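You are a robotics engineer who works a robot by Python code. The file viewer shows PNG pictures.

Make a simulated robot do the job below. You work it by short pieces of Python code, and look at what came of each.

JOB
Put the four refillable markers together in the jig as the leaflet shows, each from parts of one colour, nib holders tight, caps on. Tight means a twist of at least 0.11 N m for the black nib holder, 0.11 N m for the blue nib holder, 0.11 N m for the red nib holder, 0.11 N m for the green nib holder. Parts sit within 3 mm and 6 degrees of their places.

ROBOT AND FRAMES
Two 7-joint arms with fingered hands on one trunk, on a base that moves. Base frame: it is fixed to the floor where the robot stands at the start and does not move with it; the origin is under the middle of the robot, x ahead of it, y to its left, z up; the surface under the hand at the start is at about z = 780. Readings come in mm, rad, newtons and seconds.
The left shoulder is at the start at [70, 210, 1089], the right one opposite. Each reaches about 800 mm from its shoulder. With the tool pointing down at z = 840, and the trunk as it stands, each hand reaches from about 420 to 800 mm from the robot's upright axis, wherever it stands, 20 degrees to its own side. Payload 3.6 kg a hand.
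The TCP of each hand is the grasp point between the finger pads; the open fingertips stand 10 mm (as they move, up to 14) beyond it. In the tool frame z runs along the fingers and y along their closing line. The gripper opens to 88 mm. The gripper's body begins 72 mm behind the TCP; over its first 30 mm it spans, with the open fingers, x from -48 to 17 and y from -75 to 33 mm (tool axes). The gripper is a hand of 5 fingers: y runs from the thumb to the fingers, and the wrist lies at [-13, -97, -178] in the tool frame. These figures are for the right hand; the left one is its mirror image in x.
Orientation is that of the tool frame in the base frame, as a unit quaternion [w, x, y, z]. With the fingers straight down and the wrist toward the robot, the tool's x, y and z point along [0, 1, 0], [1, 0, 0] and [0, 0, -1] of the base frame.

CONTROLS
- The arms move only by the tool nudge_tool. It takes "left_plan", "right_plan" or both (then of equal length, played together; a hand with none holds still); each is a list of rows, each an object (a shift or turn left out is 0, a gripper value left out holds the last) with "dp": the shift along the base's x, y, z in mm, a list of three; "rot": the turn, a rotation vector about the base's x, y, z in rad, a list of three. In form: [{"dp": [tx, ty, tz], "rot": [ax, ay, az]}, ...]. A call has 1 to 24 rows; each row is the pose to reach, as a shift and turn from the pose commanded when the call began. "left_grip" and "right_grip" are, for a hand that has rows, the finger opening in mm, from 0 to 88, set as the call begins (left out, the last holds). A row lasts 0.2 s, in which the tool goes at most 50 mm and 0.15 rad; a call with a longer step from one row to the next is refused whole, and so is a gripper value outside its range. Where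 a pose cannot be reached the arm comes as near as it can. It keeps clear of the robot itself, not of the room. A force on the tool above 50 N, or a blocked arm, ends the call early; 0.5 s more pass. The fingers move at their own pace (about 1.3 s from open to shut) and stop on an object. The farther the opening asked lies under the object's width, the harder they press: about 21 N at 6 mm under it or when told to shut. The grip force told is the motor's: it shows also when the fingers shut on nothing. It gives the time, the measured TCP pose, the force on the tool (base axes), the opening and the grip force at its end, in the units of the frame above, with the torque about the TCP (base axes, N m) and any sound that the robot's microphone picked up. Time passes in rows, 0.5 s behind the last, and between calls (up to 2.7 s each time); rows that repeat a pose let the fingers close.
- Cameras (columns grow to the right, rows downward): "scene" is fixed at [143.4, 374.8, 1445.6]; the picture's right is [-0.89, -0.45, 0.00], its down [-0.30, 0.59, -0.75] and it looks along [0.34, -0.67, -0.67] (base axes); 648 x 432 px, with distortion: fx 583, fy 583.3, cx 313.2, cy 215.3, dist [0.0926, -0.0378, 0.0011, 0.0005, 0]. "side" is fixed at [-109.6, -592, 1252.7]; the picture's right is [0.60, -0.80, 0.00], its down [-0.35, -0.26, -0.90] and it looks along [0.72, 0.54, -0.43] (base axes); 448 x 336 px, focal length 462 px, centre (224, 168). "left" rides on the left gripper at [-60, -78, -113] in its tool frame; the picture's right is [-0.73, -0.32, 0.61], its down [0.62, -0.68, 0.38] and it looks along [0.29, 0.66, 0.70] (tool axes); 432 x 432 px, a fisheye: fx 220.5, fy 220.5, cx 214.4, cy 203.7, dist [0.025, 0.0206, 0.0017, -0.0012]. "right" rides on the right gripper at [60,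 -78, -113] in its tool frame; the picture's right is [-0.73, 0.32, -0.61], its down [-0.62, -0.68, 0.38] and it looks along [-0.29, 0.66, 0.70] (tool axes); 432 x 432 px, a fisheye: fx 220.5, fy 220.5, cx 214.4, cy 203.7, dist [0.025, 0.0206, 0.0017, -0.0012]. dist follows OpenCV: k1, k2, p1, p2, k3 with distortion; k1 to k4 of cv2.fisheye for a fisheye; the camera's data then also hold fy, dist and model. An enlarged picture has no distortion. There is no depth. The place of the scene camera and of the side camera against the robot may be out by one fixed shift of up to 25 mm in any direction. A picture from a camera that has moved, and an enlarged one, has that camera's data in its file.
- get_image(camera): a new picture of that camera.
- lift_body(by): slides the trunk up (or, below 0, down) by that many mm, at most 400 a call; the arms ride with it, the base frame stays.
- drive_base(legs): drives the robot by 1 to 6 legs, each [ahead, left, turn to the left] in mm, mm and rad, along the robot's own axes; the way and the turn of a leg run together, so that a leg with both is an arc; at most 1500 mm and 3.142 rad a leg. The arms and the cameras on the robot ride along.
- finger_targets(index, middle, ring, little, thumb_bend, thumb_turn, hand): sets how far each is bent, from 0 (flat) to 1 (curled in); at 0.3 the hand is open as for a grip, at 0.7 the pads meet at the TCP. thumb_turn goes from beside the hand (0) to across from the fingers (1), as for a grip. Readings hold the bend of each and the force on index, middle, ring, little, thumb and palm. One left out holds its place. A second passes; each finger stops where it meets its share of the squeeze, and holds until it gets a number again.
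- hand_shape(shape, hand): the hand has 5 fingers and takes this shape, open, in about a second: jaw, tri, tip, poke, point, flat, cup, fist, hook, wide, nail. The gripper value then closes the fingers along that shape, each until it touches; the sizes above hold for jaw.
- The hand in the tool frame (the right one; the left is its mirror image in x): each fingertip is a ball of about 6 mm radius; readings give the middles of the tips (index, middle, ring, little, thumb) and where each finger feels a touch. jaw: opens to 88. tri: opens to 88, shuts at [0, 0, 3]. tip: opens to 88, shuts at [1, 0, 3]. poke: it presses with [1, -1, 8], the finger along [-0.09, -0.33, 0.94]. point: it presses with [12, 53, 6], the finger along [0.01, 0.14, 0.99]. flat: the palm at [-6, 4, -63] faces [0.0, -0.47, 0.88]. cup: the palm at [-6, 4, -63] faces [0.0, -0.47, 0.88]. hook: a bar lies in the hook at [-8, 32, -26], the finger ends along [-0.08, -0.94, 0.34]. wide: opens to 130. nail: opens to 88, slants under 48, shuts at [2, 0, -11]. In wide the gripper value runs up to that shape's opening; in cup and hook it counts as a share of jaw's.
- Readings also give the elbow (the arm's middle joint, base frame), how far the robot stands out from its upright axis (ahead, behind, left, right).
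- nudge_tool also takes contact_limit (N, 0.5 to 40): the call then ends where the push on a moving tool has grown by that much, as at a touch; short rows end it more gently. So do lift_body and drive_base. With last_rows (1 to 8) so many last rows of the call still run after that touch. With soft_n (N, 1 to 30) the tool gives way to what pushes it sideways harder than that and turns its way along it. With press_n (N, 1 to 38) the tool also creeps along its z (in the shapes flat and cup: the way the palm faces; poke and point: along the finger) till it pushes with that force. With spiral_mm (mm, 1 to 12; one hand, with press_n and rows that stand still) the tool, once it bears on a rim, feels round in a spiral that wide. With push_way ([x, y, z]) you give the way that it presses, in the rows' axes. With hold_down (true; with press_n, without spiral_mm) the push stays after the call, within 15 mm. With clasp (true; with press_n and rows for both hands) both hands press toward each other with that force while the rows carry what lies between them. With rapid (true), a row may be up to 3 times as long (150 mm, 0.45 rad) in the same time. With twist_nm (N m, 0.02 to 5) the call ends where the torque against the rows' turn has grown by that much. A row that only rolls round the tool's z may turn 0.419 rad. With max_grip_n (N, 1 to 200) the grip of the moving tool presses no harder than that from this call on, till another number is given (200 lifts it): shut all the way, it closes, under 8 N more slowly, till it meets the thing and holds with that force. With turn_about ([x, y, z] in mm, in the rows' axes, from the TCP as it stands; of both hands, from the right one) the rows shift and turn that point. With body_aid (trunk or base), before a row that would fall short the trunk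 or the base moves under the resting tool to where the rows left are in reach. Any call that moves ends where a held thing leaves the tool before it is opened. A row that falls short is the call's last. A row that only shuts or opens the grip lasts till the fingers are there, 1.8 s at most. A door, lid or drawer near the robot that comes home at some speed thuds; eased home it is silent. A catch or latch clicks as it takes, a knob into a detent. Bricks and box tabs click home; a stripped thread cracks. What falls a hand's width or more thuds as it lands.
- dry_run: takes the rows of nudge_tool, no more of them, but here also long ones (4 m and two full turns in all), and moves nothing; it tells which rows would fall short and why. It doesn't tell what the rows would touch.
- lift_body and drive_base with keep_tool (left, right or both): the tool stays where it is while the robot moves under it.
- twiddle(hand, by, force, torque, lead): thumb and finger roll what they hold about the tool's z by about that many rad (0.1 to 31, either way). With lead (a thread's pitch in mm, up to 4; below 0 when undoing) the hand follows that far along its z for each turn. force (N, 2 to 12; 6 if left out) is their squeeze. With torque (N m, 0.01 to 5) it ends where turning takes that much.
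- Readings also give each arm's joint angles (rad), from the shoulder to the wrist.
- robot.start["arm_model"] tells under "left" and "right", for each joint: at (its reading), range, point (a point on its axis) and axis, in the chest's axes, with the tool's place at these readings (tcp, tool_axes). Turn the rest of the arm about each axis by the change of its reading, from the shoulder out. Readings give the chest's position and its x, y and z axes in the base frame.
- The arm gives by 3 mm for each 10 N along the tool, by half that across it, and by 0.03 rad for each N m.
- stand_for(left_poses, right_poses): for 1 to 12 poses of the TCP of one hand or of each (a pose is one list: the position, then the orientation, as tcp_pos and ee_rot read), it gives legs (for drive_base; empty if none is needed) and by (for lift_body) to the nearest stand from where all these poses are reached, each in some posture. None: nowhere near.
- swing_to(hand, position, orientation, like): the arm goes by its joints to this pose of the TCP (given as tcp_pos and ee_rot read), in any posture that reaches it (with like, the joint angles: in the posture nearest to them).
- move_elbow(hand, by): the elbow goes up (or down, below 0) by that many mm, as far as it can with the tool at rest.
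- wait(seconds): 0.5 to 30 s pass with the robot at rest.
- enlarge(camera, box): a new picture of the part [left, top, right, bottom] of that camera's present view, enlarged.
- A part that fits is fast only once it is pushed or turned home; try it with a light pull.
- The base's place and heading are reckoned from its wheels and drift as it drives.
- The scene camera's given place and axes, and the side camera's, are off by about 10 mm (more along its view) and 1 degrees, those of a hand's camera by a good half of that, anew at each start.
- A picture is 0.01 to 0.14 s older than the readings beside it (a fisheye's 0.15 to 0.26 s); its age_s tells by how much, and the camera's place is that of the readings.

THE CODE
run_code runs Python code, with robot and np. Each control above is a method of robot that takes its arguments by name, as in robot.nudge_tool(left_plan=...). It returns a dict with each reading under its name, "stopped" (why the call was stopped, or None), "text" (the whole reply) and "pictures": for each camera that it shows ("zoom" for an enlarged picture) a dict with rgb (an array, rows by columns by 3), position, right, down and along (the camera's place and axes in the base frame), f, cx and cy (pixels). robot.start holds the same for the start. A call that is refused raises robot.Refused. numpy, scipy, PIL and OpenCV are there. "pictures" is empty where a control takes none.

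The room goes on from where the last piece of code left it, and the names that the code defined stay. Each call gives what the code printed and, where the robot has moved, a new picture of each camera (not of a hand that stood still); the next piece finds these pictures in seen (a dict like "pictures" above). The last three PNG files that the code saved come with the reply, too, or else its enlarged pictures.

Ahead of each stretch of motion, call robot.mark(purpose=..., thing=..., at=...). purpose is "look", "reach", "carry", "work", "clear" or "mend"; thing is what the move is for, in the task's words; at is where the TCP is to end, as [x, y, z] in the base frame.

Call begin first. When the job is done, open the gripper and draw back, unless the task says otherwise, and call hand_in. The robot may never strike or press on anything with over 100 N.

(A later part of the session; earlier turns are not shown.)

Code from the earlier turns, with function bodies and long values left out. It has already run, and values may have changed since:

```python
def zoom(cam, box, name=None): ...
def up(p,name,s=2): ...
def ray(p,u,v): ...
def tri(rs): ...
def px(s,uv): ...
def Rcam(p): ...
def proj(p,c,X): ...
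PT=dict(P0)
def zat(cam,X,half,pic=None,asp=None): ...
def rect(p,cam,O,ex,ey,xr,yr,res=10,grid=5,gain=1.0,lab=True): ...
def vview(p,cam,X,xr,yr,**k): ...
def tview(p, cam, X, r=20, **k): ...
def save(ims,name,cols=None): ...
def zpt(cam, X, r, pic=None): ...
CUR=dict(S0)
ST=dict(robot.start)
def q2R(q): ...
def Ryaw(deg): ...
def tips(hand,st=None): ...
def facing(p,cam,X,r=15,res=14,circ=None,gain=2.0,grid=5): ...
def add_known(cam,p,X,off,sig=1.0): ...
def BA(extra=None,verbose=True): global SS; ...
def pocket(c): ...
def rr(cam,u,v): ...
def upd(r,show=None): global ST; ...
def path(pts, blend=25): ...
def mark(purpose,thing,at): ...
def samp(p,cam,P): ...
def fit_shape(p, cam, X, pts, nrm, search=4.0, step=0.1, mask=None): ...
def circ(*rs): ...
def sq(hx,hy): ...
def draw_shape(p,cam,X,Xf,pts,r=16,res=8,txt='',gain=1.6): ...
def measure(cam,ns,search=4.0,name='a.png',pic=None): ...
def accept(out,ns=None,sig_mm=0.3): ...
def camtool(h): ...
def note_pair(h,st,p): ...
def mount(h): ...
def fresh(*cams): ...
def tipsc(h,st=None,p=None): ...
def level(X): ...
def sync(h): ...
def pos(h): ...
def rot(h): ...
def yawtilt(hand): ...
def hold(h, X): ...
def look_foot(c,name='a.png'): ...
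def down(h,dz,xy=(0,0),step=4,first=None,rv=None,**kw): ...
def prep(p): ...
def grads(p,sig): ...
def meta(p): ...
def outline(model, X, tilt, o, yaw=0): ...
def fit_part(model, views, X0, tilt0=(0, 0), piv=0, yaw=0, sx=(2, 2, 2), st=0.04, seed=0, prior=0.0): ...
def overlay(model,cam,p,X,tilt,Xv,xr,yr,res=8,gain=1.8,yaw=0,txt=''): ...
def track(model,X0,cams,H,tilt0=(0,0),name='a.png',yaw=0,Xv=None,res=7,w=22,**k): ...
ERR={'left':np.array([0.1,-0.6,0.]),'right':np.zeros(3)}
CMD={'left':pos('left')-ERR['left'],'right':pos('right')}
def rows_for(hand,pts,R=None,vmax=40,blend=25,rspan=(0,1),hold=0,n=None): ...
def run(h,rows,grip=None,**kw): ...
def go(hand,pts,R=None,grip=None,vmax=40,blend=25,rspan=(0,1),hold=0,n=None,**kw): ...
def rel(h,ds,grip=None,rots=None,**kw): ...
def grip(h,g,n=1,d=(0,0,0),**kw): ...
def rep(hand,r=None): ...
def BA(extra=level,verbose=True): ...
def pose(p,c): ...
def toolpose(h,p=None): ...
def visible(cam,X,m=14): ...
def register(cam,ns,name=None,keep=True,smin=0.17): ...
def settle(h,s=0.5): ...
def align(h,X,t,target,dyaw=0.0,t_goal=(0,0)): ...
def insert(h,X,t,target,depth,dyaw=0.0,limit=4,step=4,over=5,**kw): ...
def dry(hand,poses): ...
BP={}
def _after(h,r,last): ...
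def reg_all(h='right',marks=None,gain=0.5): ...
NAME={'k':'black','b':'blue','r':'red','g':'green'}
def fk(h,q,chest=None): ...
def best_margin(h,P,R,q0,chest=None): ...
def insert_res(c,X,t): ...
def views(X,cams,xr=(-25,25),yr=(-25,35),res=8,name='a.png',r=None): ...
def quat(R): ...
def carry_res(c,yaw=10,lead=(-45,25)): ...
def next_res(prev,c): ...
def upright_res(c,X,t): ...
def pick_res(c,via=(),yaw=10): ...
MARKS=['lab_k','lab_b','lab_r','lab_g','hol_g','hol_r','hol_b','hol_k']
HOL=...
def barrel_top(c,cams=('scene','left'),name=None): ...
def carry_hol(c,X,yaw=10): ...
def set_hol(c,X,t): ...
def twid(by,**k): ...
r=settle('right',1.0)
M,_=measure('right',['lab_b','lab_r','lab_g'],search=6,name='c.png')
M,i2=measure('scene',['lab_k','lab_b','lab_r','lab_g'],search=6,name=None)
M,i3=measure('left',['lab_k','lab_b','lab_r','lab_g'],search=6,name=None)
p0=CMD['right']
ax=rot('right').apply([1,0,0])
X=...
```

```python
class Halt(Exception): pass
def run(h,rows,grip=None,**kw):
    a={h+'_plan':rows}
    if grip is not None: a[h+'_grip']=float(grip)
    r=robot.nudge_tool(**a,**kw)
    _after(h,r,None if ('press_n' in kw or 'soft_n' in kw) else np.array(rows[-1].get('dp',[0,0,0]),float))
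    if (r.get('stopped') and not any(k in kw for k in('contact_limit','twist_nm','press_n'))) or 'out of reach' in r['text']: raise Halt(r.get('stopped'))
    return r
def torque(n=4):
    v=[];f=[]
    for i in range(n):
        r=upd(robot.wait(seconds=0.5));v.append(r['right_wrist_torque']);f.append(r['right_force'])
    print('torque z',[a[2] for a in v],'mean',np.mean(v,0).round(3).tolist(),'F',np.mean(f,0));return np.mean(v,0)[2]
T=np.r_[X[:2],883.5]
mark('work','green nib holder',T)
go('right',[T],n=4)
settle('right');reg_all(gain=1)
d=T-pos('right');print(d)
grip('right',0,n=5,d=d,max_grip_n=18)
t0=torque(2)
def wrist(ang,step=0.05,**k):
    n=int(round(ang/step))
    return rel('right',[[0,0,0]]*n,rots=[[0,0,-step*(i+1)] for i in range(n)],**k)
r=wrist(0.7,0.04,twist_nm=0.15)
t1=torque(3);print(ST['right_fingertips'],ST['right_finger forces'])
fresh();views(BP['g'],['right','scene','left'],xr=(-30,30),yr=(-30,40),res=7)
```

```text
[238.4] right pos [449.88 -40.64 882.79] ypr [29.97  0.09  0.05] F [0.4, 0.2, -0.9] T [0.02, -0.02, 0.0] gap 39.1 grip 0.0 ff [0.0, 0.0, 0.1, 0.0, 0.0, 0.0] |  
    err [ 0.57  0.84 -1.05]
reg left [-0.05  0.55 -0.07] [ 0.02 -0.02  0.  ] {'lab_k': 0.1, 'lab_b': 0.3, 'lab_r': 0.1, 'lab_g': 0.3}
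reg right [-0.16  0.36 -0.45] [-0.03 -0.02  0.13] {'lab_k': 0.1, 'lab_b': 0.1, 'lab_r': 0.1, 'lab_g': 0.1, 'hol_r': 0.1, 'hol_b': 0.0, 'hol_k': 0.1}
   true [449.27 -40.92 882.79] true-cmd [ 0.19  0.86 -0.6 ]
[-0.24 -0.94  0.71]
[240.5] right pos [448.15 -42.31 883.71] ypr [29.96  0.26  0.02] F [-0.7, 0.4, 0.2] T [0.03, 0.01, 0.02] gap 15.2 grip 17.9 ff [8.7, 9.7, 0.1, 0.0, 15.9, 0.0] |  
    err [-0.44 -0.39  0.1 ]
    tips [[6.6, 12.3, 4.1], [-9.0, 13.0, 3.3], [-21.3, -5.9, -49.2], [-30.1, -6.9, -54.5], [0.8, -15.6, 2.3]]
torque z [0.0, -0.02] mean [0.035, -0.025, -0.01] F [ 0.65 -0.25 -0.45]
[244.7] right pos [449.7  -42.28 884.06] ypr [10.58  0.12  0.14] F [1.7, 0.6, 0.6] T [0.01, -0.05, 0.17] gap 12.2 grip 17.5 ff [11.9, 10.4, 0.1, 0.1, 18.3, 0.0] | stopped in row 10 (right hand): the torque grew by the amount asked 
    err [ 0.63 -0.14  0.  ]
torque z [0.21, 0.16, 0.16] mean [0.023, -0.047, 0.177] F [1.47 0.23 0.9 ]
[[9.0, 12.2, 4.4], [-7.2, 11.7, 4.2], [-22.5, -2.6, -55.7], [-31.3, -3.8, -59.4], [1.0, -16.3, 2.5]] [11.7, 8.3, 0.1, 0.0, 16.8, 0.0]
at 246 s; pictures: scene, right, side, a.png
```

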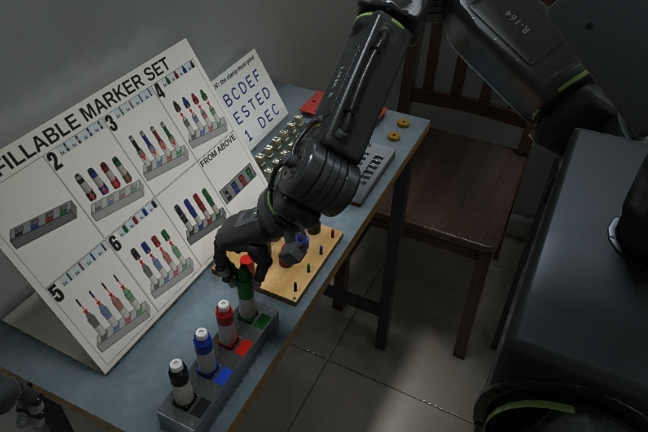

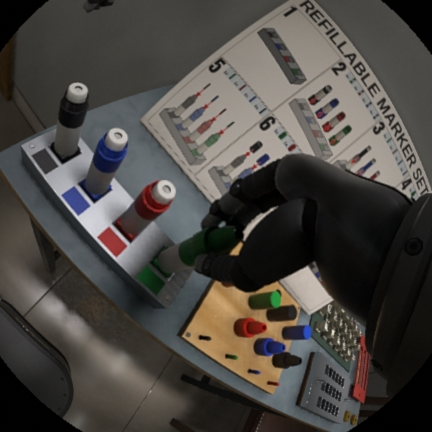

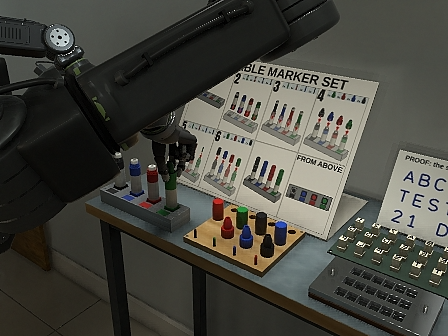

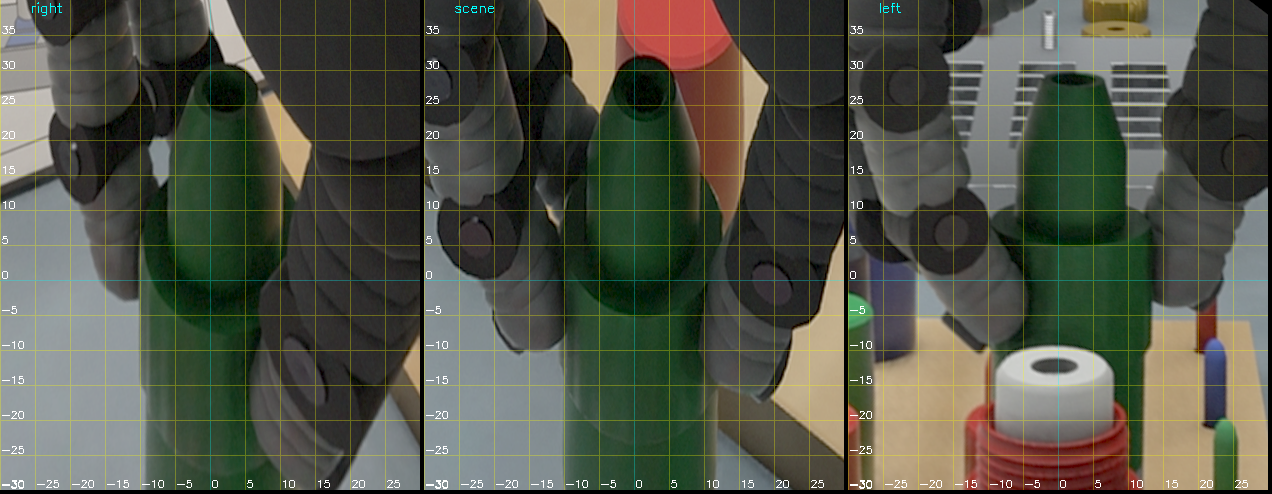

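```python
YAWH={'r':35,'b':28,'k':30}
def to_holder(c,shape=False,zc=930):
    p0=CMD['right'];T=np.r_[PT['hol_'+c][:2],812]
    mark('reach',NAME[c]+' nib holder',T-[0,0,2])
    if shape:
        go('right',[[p0[0],p0[1],zc],[T[0],T[1]+30,zc],[T[0],T[1],875]],Ryaw(YAWH[c]),blend=[15,40],vmax=45,rspan=(0.2,1))
        upd(robot.hand_shape(shape='tip',hand='right'))
        go('right',[T],Ryaw(YAWH[c]),grip=36,n=7)
    else:
        go('right',[[p0[0],p0[1],zc],[T[0],T[1],zc],T],Ryaw(YAWH[c]),grip=36,blend=[15,60],vmax=45,rspan=(0.15,0.7))
    settle('right');reg_all(gain=1)
    X,t=track(HOL,PT['hol_'+c]-[0,0,38.3],['right','scene'],38.1,piv=14,sx=(.4,.4,.3),st=0.003,w=30,res=8,name='b.png',prior=0.003)
    return X
def take_holder(c,X):
    d=np.r_[X[:2],809.8]-pos('right');print('d',d)
    assert np.linalg.norm(d)<6
    grip('right',0,n=5,d=d,max_grip_n=8)
    MARKS.remove('hol_'+c)
    return carry_hol(c,X)
mark('clear','green nib holder',CMD['right']+[0,0,40])
grip('right',38)
X=to_holder('r',shape=True)
```

```text
[248.0] right pos [448.78 -42.25 883.34] ypr [10.35  0.23  0.08] F [-0.6, -0.5, 0.0] T [0.0, 0.0, 0.01] gap 38.2 grip 0.0 ff [0.0, 0.1, 0.0, 0.1, 0.0, 0.0] |  
    err [-0.55 -0.91 -0.01]
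    tips [[8.7, 25.1, 3.9], [-8.1, 25.2, 3.3], [-21.6, -5.4, -46.0], [-30.9, -6.6, -51.4], [-0.5, -27.0, 2.3]]
[250.0] right pos [ 458.2  -170.24  874.23] ypr [35.25 -0.04  0.07] F [-0.6, -0.2, -0.6] T [0.01, -0.02, 0.0] gap 38.2 grip 0.0 ff [0.1, 0.0, 0.0, 0.0, 0.0, 0.0] |  
    err [-1.17 -2.06 -0.33]
[253.7] right pos [ 458.61 -166.02  812.26] ypr [35.17  0.    0.04] F [-0.6, -0.4, -0.5] T [-0.02, 0.02, 0.01] gap 36.2 grip 0.1 ff [0.0, 0.0, 0.0, 0.0, 0.1, 0.0] |  
    err [0.23 1.6  0.58]
reg left [ 0.44  0.18 -0.06] [-0.03  0.05  0.03] {'lab_k': 0.1, 'lab_b': 0.1, 'lab_r': 0.1, 'lab_g': 0.1}
reg right [ 0.64  0.   -0.92] [0.03 0.02 0.1 ] {'lab_b': 0.1, 'lab_r': 0.1, 'lab_g': 0.1, 'hol_r': 0.1, 'hol_b': 0.0, 'hol_k': 0.0}
   true [ 458.43 -166.2   813.32] true-cmd [-0.26  1.35  1.26]
base [ 458.83 -167.55  793.02] top [ 458.8  -167.57  831.12] tilt deg [ 0.03 -0.05] score 0.52
at 254 s; pictures: scene, right, side, b.png
```

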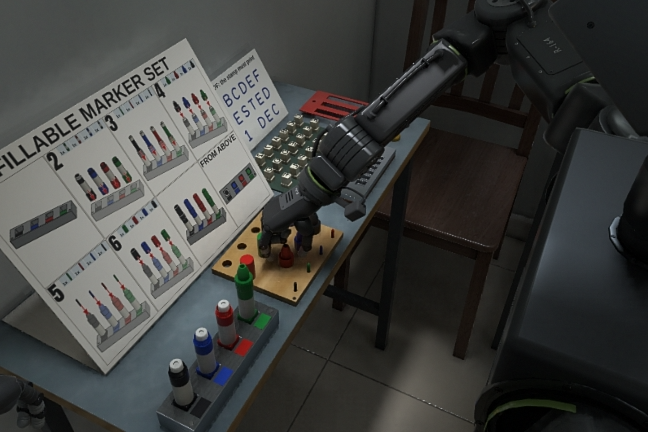

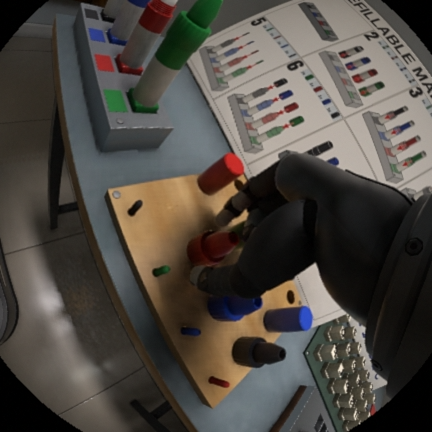

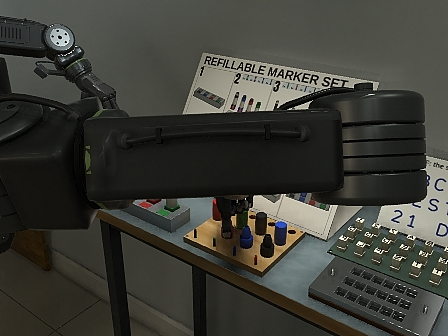

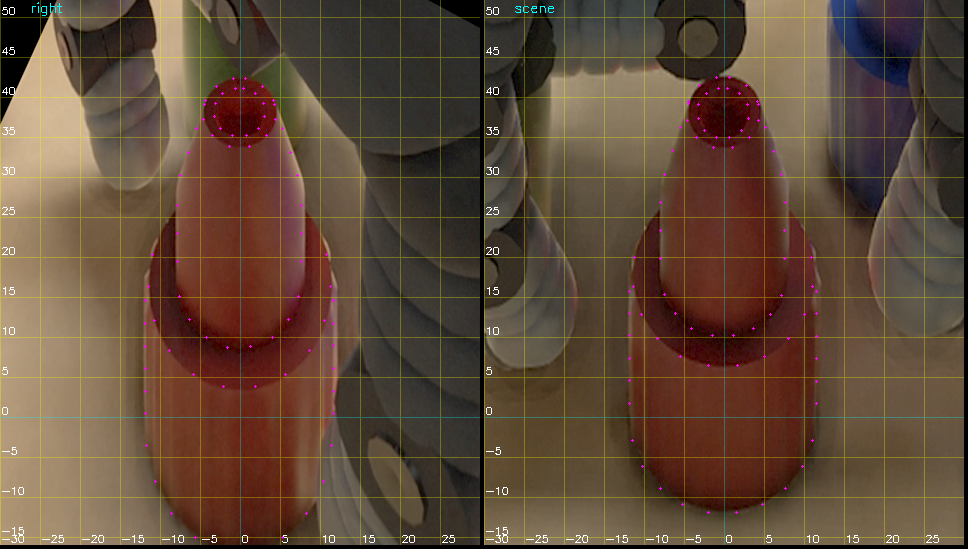

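```python
def take_holder(c,X):
    d=np.r_[X[:2],809.8]-pos('right');print('d',d)
    assert np.linalg.norm(d)<6
    rel('right',[d],grip=29)
    grip('right',0,max_grip_n=8)
    MARKS.remove('hol_'+c)
    return carry_hol(c,X)
X,t=take_holder('r',X)
```

```text
d [ 0.4  -1.36 -3.52]
[254.9] right pos [ 459.85 -167.83  808.31] ypr [35.26  0.04  0.11] F [0.0, -0.4, -0.3] T [-0.01, -0.01, -0.02] gap 27.8 grip 0.2 ff [0.8, 0.1, 0.0, 0.1, 0.9, 0.0] |  
    err [ 1.25 -0.06 -1.15]
[256.4] right pos [ 459.76 -167.85  808.31] ypr [35.26  0.04  0.1 ] F [0.3, 0.3, 0.6] T [0.02, -0.02, 0.0] gap 17.7 grip 8.4 ff [7.2, 0.0, 0.0, 0.0, 7.2, 0.0] |  
    err [ 1.02 -0.06 -1.03]
    tips [[-0.3, 15.4, 3.1], [-7.0, -3.1, -46.6], [-21.0, -5.7, -51.2], [-30.2, -7.0, -56.3], [0.0, -15.9, 3.3]]
[259.6] right pos [451.62   3.21 903.75] ypr [9.75 0.23 0.11] F [0.4, -0.1, 0.6] T [-0.03, -0.03, 0.01] gap 17.6 grip 7.6 ff [7.2, 0.1, 0.0, 0.0, 7.3, 0.1] |  
    err [ 1.86 -2.67 -2.27]
reg left [ 0.4   0.52 -0.34] [0.03 0.03 0.01] {'lab_k': 0.2, 'lab_b': 0.1, 'lab_r': 0.0, 'lab_g': 0.3}
reg right [ 0.78 -0.8  -0.51] [-0.02  0.12  0.06] {'lab_k': 0.1, 'lab_b': 0.1, 'lab_r': 0.1, 'lab_g': 0.1, 'hol_b': 0.0, 'hol_k': 0.1}
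   true [453.36   3.12 904.58] true-cmd [ 2.87 -2.03 -1.44]
base [452.07   4.   888.69] top [452.54   3.57 926.78] tilt deg [0.66 0.7 ] score 0.53
base [452.04   3.99 888.63] top [452.56   3.66 926.73] tilt deg [0.5  0.78] score 0.53
barrel [449.59   6.06 880.95]
at 260 s; pictures: scene, right, side, a.png
```

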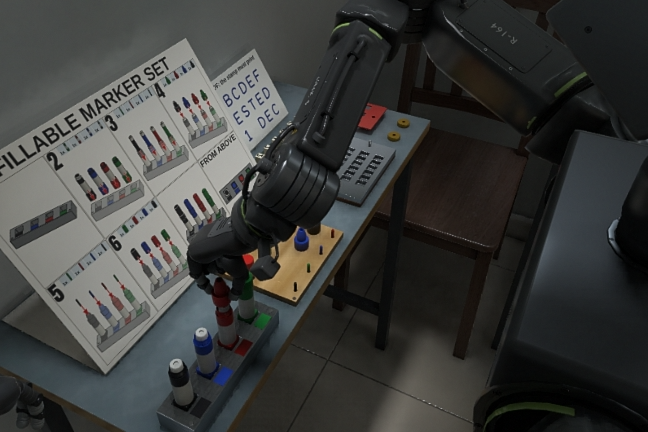

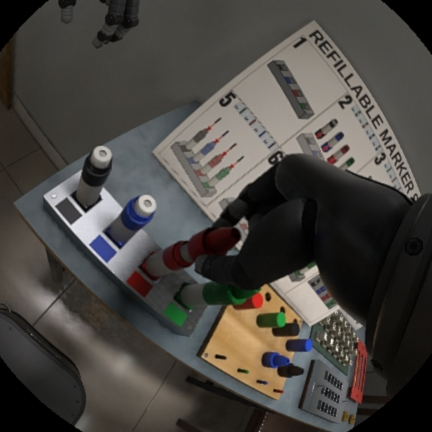

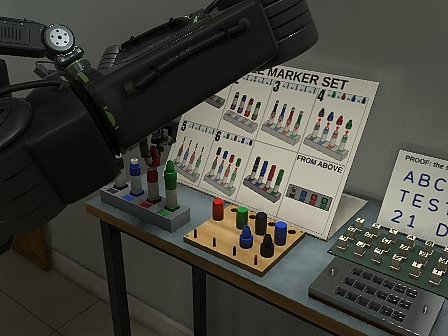

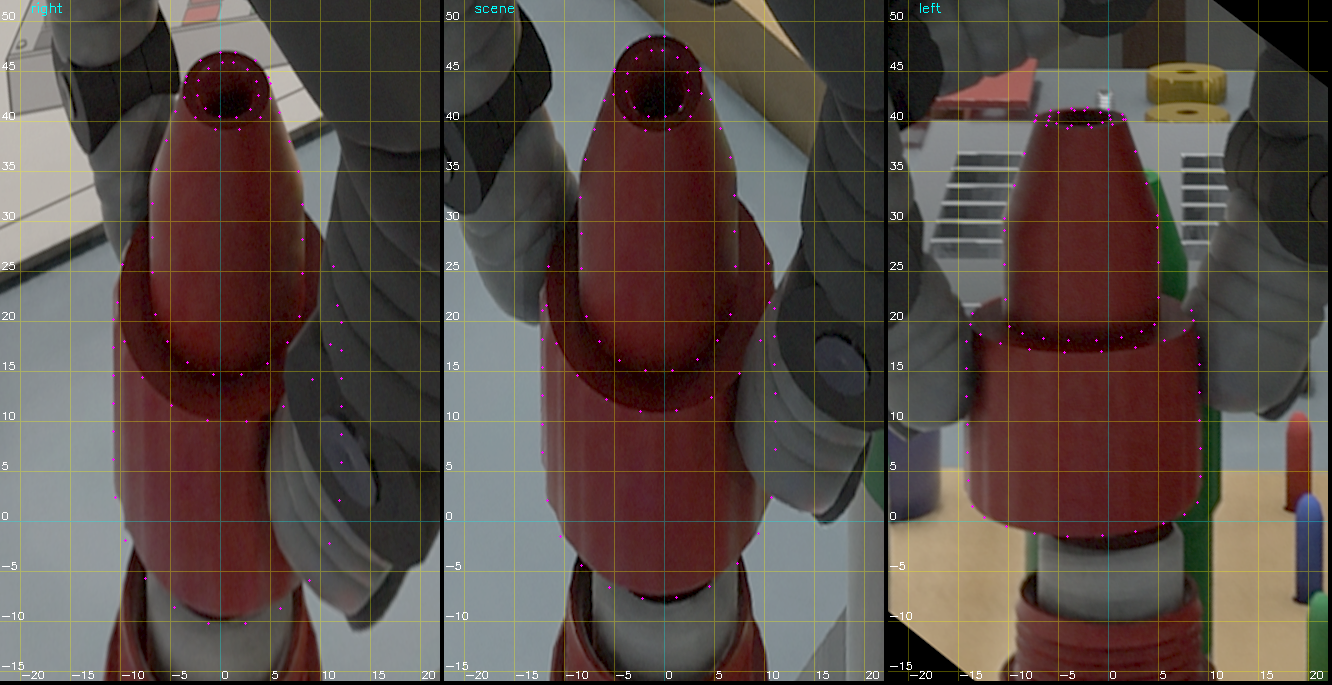

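```python
def set_hol(c,X,t,k=0.85):
    rv,d=align('right',X,t,BP[c]);print('rv',np.degrees(rv),'d',d)
    gap=-d[2];zs=[-gap*0.08,-gap*0.3,-gap*0.55]+list(-gap+np.arange(1.5,-12,-1.5))
    z0=pos('right')[2]-X[2]
    r=rel('right',[[d[0]*k,d[1]*k,z] for z in zs],rots=[rv]*len(zs),contact_limit=3)
    settle('right');reg_all();rep('right')
    X,t=track(HOL,np.r_[BP[c][:2],pos('right')[2]-z0],['right','scene','left'],38.1,piv=14,sx=(.9,.9,.5),st=0.02,w=22,res=10,Xv=BP[c]);print('barrel',BP[c])
    return X,t
X,t=set_hol('r',X,t)
```

```text
rv [-0.5  -0.78  0.  ] d [-2.67  2.2  -7.66]
[262.8] right pos [447.3    6.25 895.  ] ypr [ 9.67 -0.81 -0.72] F [0.6, 0.8, 0.9] T [0.0, -0.01, 0.0] gap 17.6 grip 7.8 ff [7.5, 0.1, 0.0, 0.1, 7.6, 0.1] | stopped in row 11 (right hand): the force on the tool changed by as much as was asked 
    err [-1.71 -0.09  0.  ]
reg left [ 0.46  0.63 -0.41] [0.04 0.03 0.01] {'lab_k': 0.2, 'lab_b': 0.3, 'lab_r': 0.0, 'lab_g': 0.3}
reg right [ 0.64 -1.16  0.26] [0.09 0.02 0.05] {'lab_k': 0.1, 'lab_b': 0.0, 'lab_r': 0.1, 'lab_g': 0.1, 'hol_b': 0.1, 'hol_k': 0.1}
   true [448.6    7.06 895.63] true-cmd [-0.89  1.05  0.88]
[263.3] right pos [448.6    7.06 895.63] ypr [ 9.67 -0.89 -0.66] F [-0.1, 0.9, 1.0] T [0.01, -0.01, 0.04] gap 17.6 grip 8.1 ff [7.5, 0.0, 0.0, 0.1, 7.6, 0.1] |  
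base [447.82   7.21 880.06] top [446.91   8.19 918.14] tilt deg [-1.47 -1.38] score 0.53
barrel [449.59   6.06 880.95]
at 263 s; pictures: scene, right, side, a.png
```

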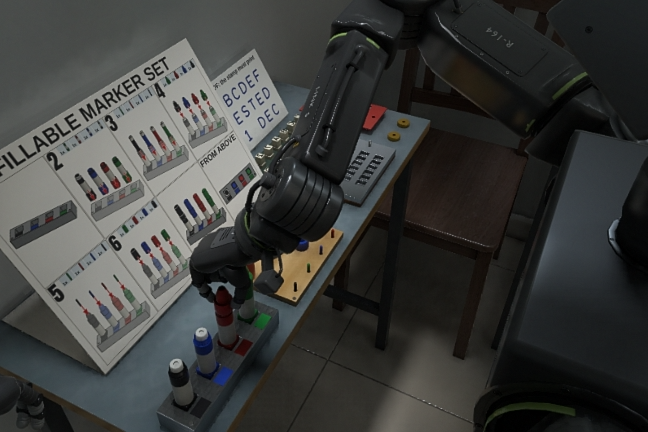

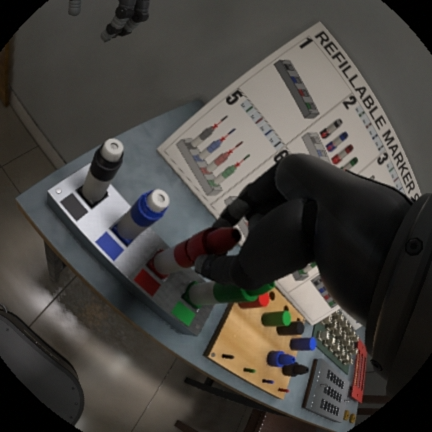

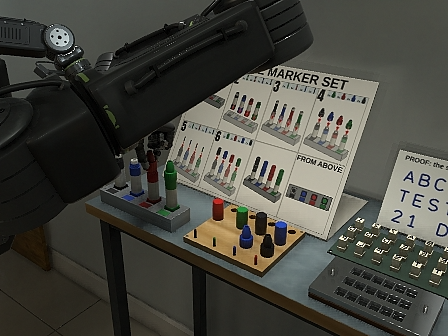

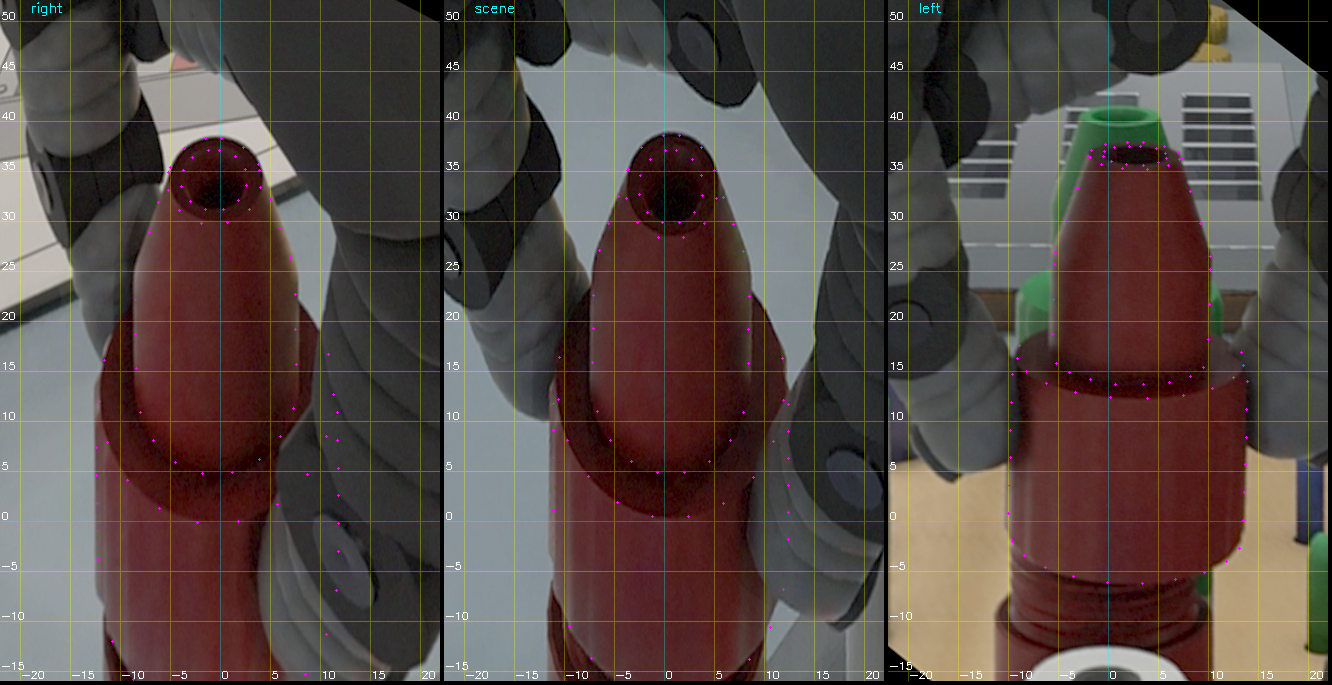

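```python
def reg_all(h='right',marks=None,gain=0.0):
    register('left',['lab_k','lab_b','lab_r','lab_g'],keep=False,smin=0.14)
    register(h,marks or MARKS,keep=False)
    if tuple(CUR[h]['position']) in SS:
        e=pos(h)-CMD[h];print('   true',pos(h),'true-cmd',e);CMD[h]=CMD[h]+gain*e
def _after(h,r,last):
    upd(r);sync(h);m=(pos(h)+np.array(ST[h+'_tcp_pos']))/2
    if r.get('stopped') or last is None:
        CMD[h]=np.r_[CMD[h][:2]+(last[:2] if last is not None else 0),m[2]]
        if np.linalg.norm(CMD[h]-m)>3.5 or last is None: CMD[h]=m
    else: CMD[h]=CMD[h]+last
    ERR[h]=m-CMD[h];rep(h,r);print('    err',ERR[h]);return r
CMD['right']=pos('right')
mark('mend','red nib holder',np.r_[BP['r'][:2],891.5])
rv,d=align('right',X,t,BP['r']);print(np.degrees(rv),d)
z0=pos('right')[2]-X[2]
zs=[0.8,0.8]+list(np.arange(-0.5,-10,-1.5))
rel('right',[[d[0]*.9,d[1]*.9,z] for z in zs],rots=[rv*0.8]*len(zs),contact_limit=3)
settle('right');reg_all(gain=0.7);rep('right')
X,t=track(HOL,np.r_[BP['r'][:2],pos('right')[2]-z0],['right','scene','left'],38.1,piv=14,sx=(.9,.9,.5),st=0.02,w=22,res=10,Xv=BP['r']);print('barrel',BP['r'])
```

```text
[1.47 1.38 0.  ] [ 2.14 -1.56  0.85]
[264.8] right pos [451.73   5.85 894.23] ypr [9.76 0.39 0.35] F [-0.9, -0.1, 1.9] T [0.03, -0.02, 0.0] gap 18.3 grip 8.6 ff [7.6, 0.0, 0.0, 0.1, 7.7, 0.0] | stopped in row 5 (right hand): the force on the tool changed by as much as was asked 
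    err [ 0.94 -0.28  0.  ]
reg left [ 0.45  0.66 -0.38] [0.04 0.03 0.01] {'lab_k': 0.2, 'lab_b': 0.3, 'lab_r': 0.1, 'lab_g': 0.3}
reg right [ 1.08 -0.01 -0.9 ] [-0.04  0.04  0.05] {'lab_k': 0.2, 'lab_b': 0.1, 'lab_r': 0.1, 'lab_g': 0.2, 'hol_b': 0.1, 'hol_k': 0.1}
   true [451.57   5.16 895.55] true-cmd [ 1.05 -0.5   0.99]
[265.3] right pos [451.57   5.16 895.55] ypr [9.68 0.37 0.34] F [-0.3, 0.3, 1.4] T [0.01, -0.02, 0.02] gap 18.5 grip 7.8 ff [7.8, 0.0, 0.0, 0.1, 7.7, 0.1] |  
base [450.21   5.64 880.73] top [450.62   5.48 918.83] tilt deg [0.24 0.62] score 0.55
barrel [449.59   6.06 880.95]
at 265 s; pictures: scene, side, a.png
```

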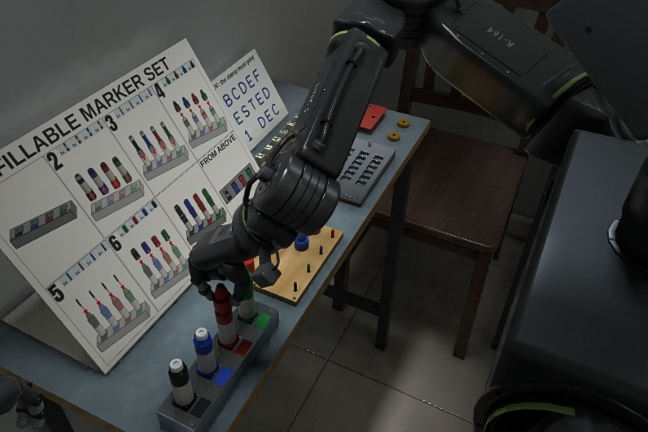

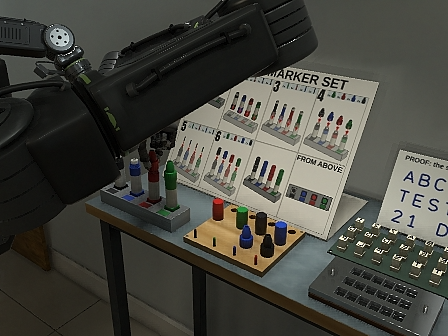

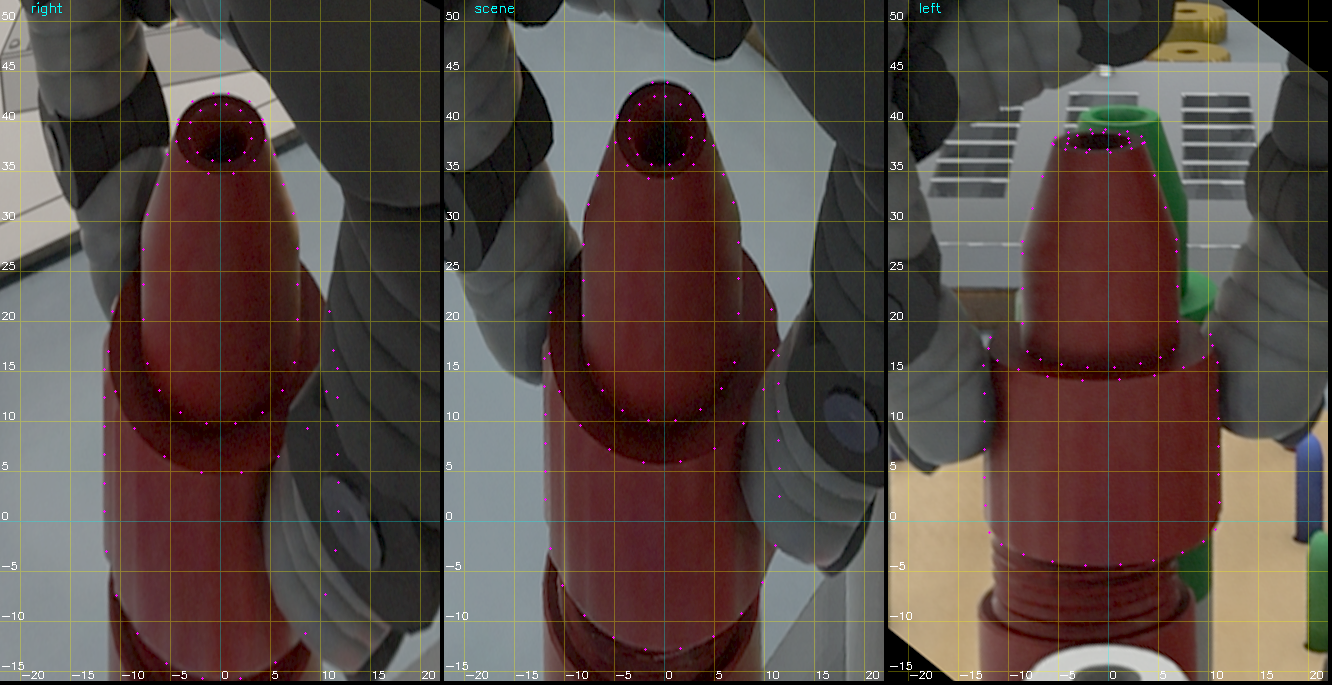

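```python
rel('right',[[0,0,3]])
settle('right');reg_all(gain=0.5);rep('right')
NECK=[('ring',10.8,-9,80,12),('sil',10.8,-25,10.8,-11,6),('ring',10.8,-25.6,70,10),('sil',9.0,-7,9.0,-2,3)]
def neck(c,name='b.png'):
    X,t=track(NECK,BP[c],['right','scene','left'],4,piv=-10,sx=(1,1,.05),st=0.001,name=name,w=16,res=12)
    return X
Xn=neck('r')
X,t=track(HOL,X+[0,0,3],['right','scene','left'],38.1,piv=14,sx=(.9,.9,.7),st=0.02,w=22,res=10,Xv=BP['r']);print('barrel',BP['r'])
```

```text
[266.0] right pos [450.98   3.85 896.78] ypr [9.73 0.45 0.42] F [0.3, -0.3, -0.9] T [-0.01, 0.02, -0.01] gap 18.4 grip 8.2 ff [7.5, 0.1, 0.1, 0.0, 7.5, 0.1] |  
    err [-0.21 -1.58 -1.11]
reg left [ 0.51  0.68 -0.43] [0.04 0.03 0.01] {'lab_k': 0.2, 'lab_b': 0.3, 'lab_r': 0.1, 'lab_g': 0.3}
reg right [ 0.12 -1.21 -0.59] [0.   0.03 0.04] {'lab_k': 0.1, 'lab_b': 0.1, 'lab_r': 0.1, 'lab_g': 0.1, 'hol_b': 0.1, 'hol_k': 0.1}
   true [451.37   4.82 897.89] true-cmd [ 0.12 -0.49 -0.36]
[266.5] right pos [451.37   4.82 897.89] ypr [9.7  0.41 0.44] F [-0.2, -0.2, 0.1] T [0.03, -0.01, 0.03] gap 18.4 grip 7.4 ff [7.5, 0.0, 0.0, 0.0, 7.5, 0.0] |  
base [449.19   6.74 881.34] top [449.2    6.72 885.34] tilt deg [0.2 0.2] score 0.51
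base [450.03   4.9  882.36] top [451.16   5.26 920.44] tilt deg [-0.55  1.7 ] score 0.53
barrel [449.59   6.06 880.95]
at 266 s; pictures: scene, side, b.png, a.png
```

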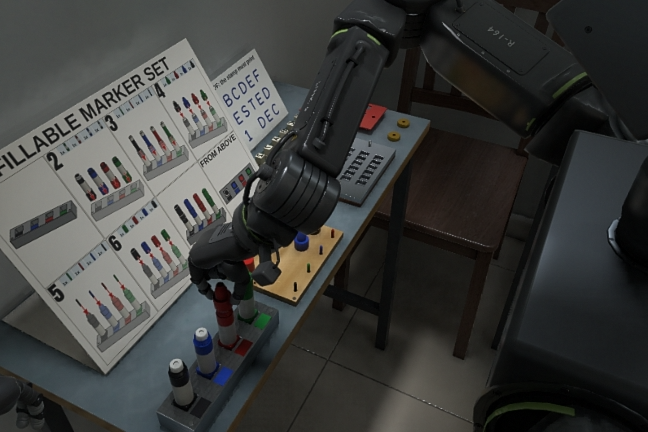

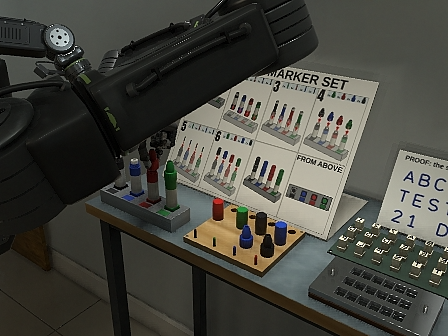

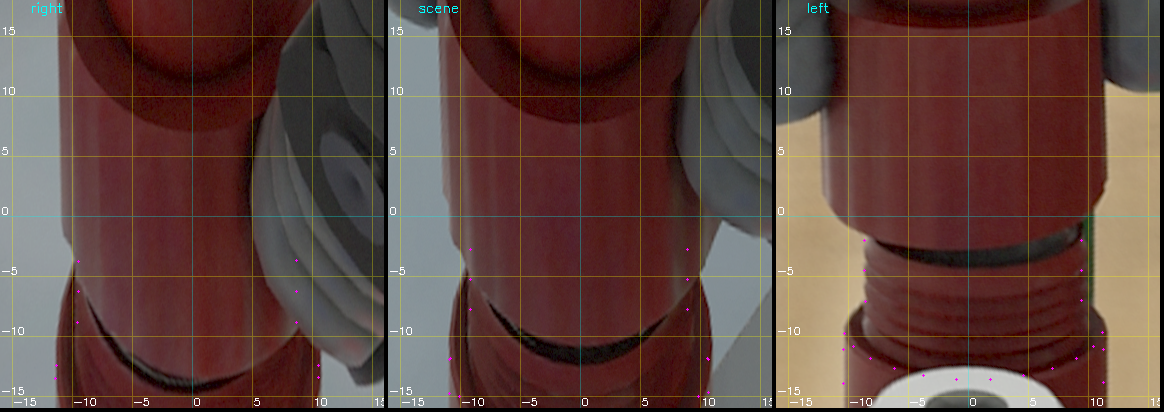

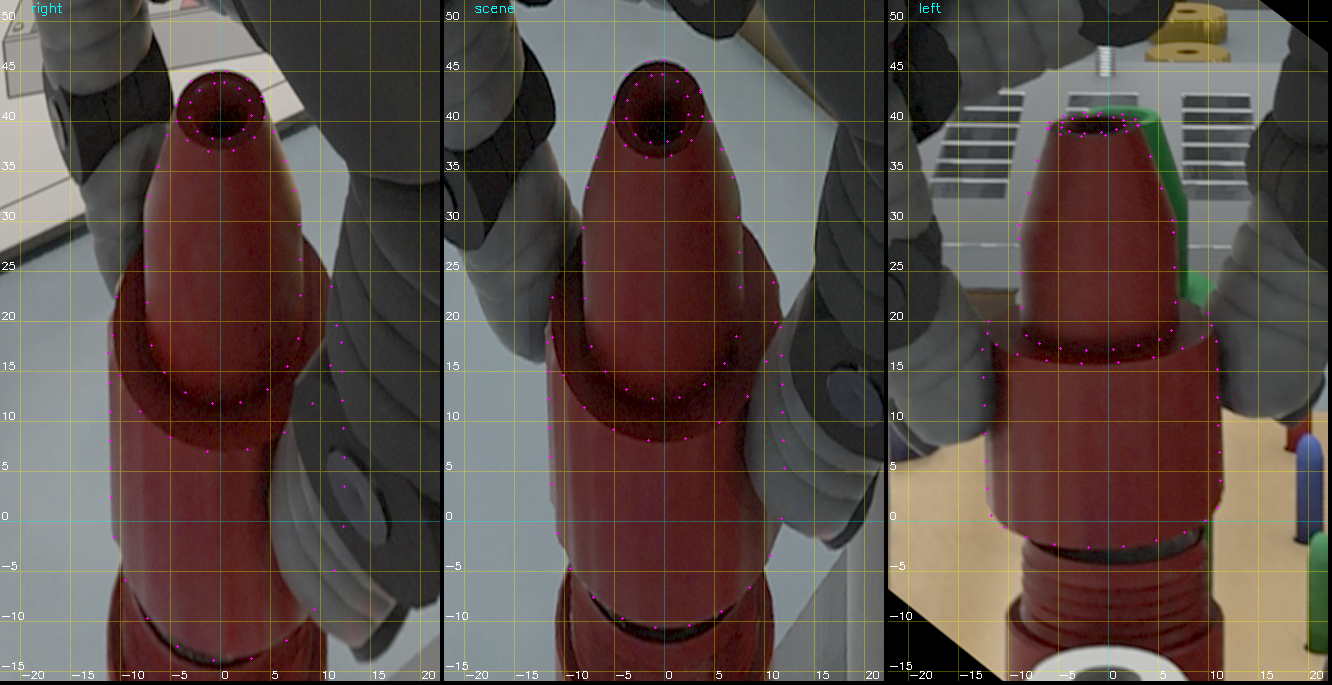

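```python
BP['r'][:2]=Xn[:2]
d=Xn-X;d[2]=0
rel('right',[d*0.9])
settle('right');reg_all(gain=0.5)
Xn=neck('r',None)
X,t=track(HOL,X+d,['right','scene','left'],38.1,tilt0=t,piv=14,sx=(.7,.7,.7),st=0.015,name=None)
e=(Xn-X)[:2];print('off',e)
if np.linalg.norm(e)<1.0:
    z0=pos('right')[2]-X[2]
    rel('right',[[e[0]*.7,e[1]*.7,z] for z in np.arange(-1,-12,-1.5)],contact_limit=3)
    settle('right');reg_all(gain=0.5);rep('right')
    X,t=track(HOL,np.r_[BP['r'][:2],pos('right')[2]-z0],['right','scene','left'],38.1,piv=14,sx=(.9,.9,.5),st=0.02,w=22,res=10,Xv=BP['r'])
```

```text
[267.8] right pos [449.86   5.92 898.1 ] ypr [9.77 0.38 0.43] F [0.1, -0.2, -0.4] T [0.01, 0.0, 0.01] gap 18.2 grip 8.0 ff [7.4, 0.1, 0.0, 0.0, 7.4, 0.1] |  
    err [-0.62 -0.76  0.18]
reg left [ 0.49  0.64 -0.43] [0.04 0.03 0.01] {'lab_k': 0.2, 'lab_b': 0.3, 'lab_r': 0.1, 'lab_g': 0.3}
reg right [ 0.19 -0.47 -0.13] [0.   0.04 0.06] {'lab_k': 0.0, 'lab_b': 0.1, 'lab_r': 0.0, 'lab_g': 0.1, 'hol_b': 0.0, 'hol_k': 0.0}
   true [450.62   5.81 897.99] true-cmd [ 0.06 -0.92 -0.08]
base [449.17   6.59 881.23] top [449.17   6.58 885.23] tilt deg [ 0.15 -0.04] score 0.49
base [449.18   6.1  882.24] top [450.21   6.32 920.33] tilt deg [-0.32  1.55] score 0.51
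off [-0.01  0.49]
[270.5] right pos [449.39   5.96 890.91] ypr [9.73 0.45 0.38] F [-0.9, 0.1, 1.1] T [0.01, -0.02, 0.0] gap 18.1 grip 7.9 ff [7.6, 0.0, 0.0, 0.0, 7.4, 0.1] | stopped in row 8 (right hand): the force on the tool changed by as much as was asked 
    err [-0.43 -0.53  0.  ]
reg left [ 0.46  0.54 -0.44] [0.05 0.03 0.01] {'lab_k': 0.2, 'lab_b': 0.3, 'lab_r': 0.1, 'lab_g': 0.3}
reg right [ 1.95 -1.7   0.21] [0.04 0.11 0.04] {'lab_k': 0.0, 'lab_b': 0.1, 'lab_r': 0.1, 'lab_g': 0.1, 'hol_b': 0.1}
   true [449.6    5.53 891.27] true-cmd [-0.98 -1.08  0.81]
[271.0] right pos [449.6    5.53 891.27] ypr [9.72 0.29 0.47] F [0.5, -0.1, 2.7] T [-0.02, -0.01, 0.02] gap 18.1 grip 8.1 ff [8.1, 0.0, 0.1, 0.1, 7.2, 0.1] |  
base [448.68   5.86 875.99] top [448.5    6.3  914.09] tilt deg [-0.65 -0.28] score 0.52
at 271 s; pictures: scene, right, side, a.png
```

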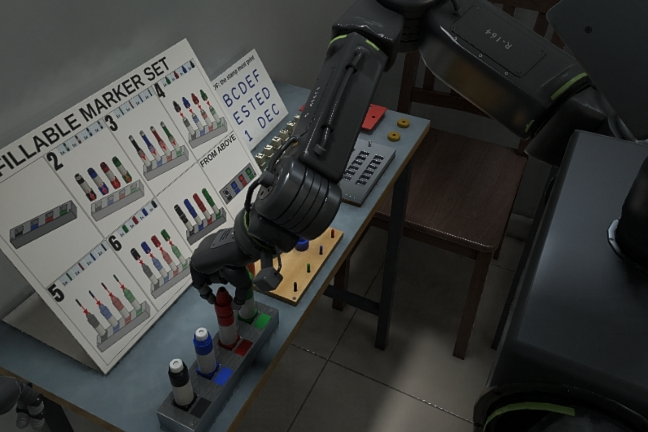

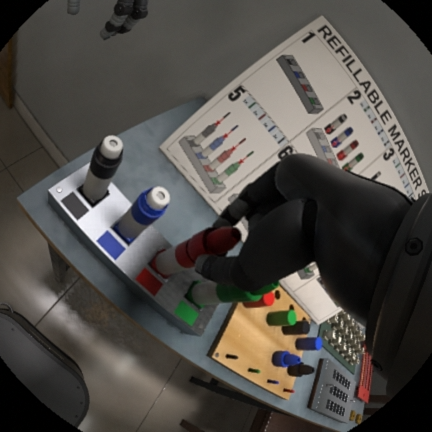

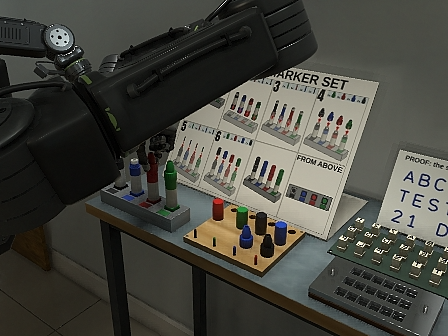

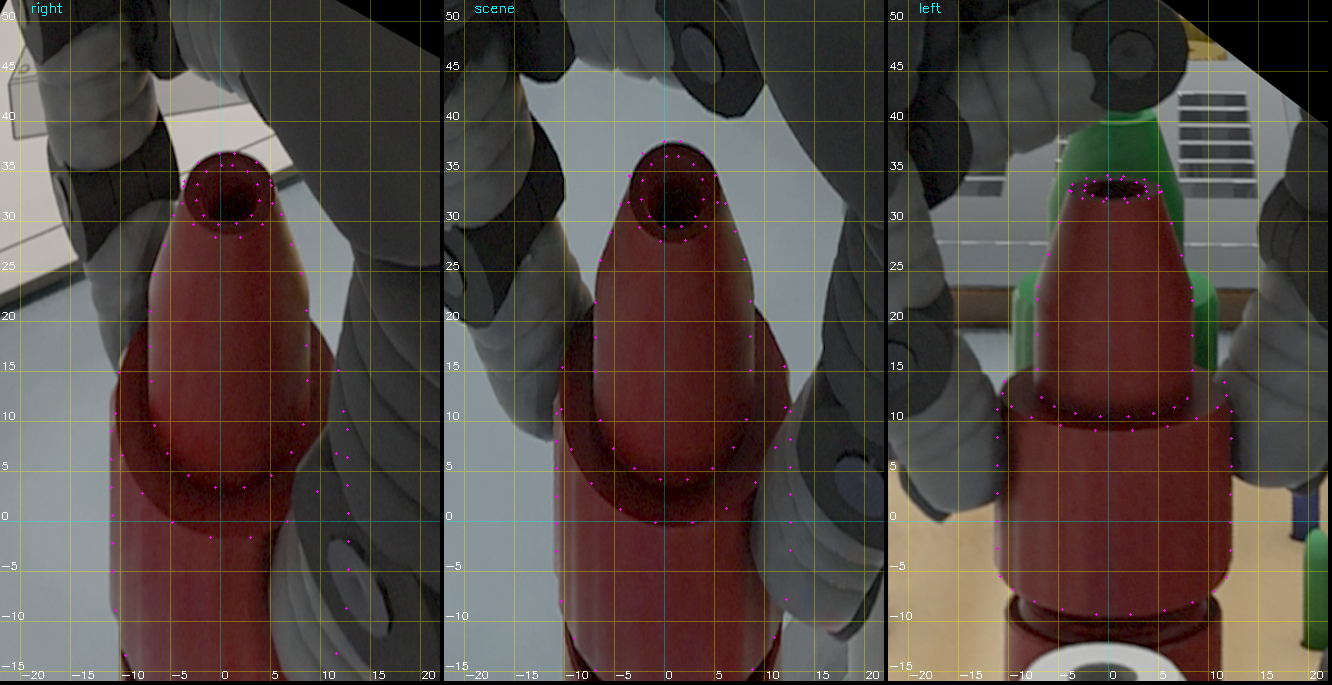

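```python
def run_down(c,by=18):
    mark('work',NAME[c]+' nib holder',pos('right')-[0,0,4.4])
    r=twid(by,lead=1.5,force=6)
    settle('right');reg_all(gain=1)
    X,t=track(HOL,np.r_[BP[c][:2],871.8],['right','scene','left'],38.1,piv=14,sx=(.7,.7,.8),st=0.015,w=22,res=10,Xv=BP[c]-[0,0,6])
    return X,t
X,t=run_down('r')
```

```text
[337.9] right pos [444.82   6.13 885.52] ypr [-16.83  -0.11   0.57] F [-0.3, 0.3, 0.3] T [-0.02, -0.04, -0.01] gap 31.4 grip 0.1 ff [0.1, 0.0, 0.0, 0.0, 0.0, 0.1] |  ['fingers rolled: 18.012', 'strokes: 24']
    err [0. 0. 0.]
[[0.1, 20.4, 3.2], [-7.3, -2.5, -39.9], [-21.3, -6.0, -47.6], [-30.8, -6.1, -53.6], [-0.2, -22.4, 1.8]]
reg left [ 0.46  0.48 -0.39] [0.03 0.03 0.01] {'lab_k': 0.2, 'lab_b': 0.1, 'lab_r': 0.0, 'lab_g': 0.3}
reg right [-0.21  0.17 -0.94] [-0.08  0.02  0.04] {'lab_k': 0.0, 'lab_b': 0.1, 'lab_r': 0.1, 'lab_g': 2.4, 'hol_b': 0.2}
   true [443.97   6.58 885.95] true-cmd [-0.79  0.21  0.8 ]
base [448.05   8.42 871.76] top [447.26   9.32 909.84] tilt deg [-1.36 -1.19] score 0.40
at 338 s; pictures: scene, right, side, a.png
```

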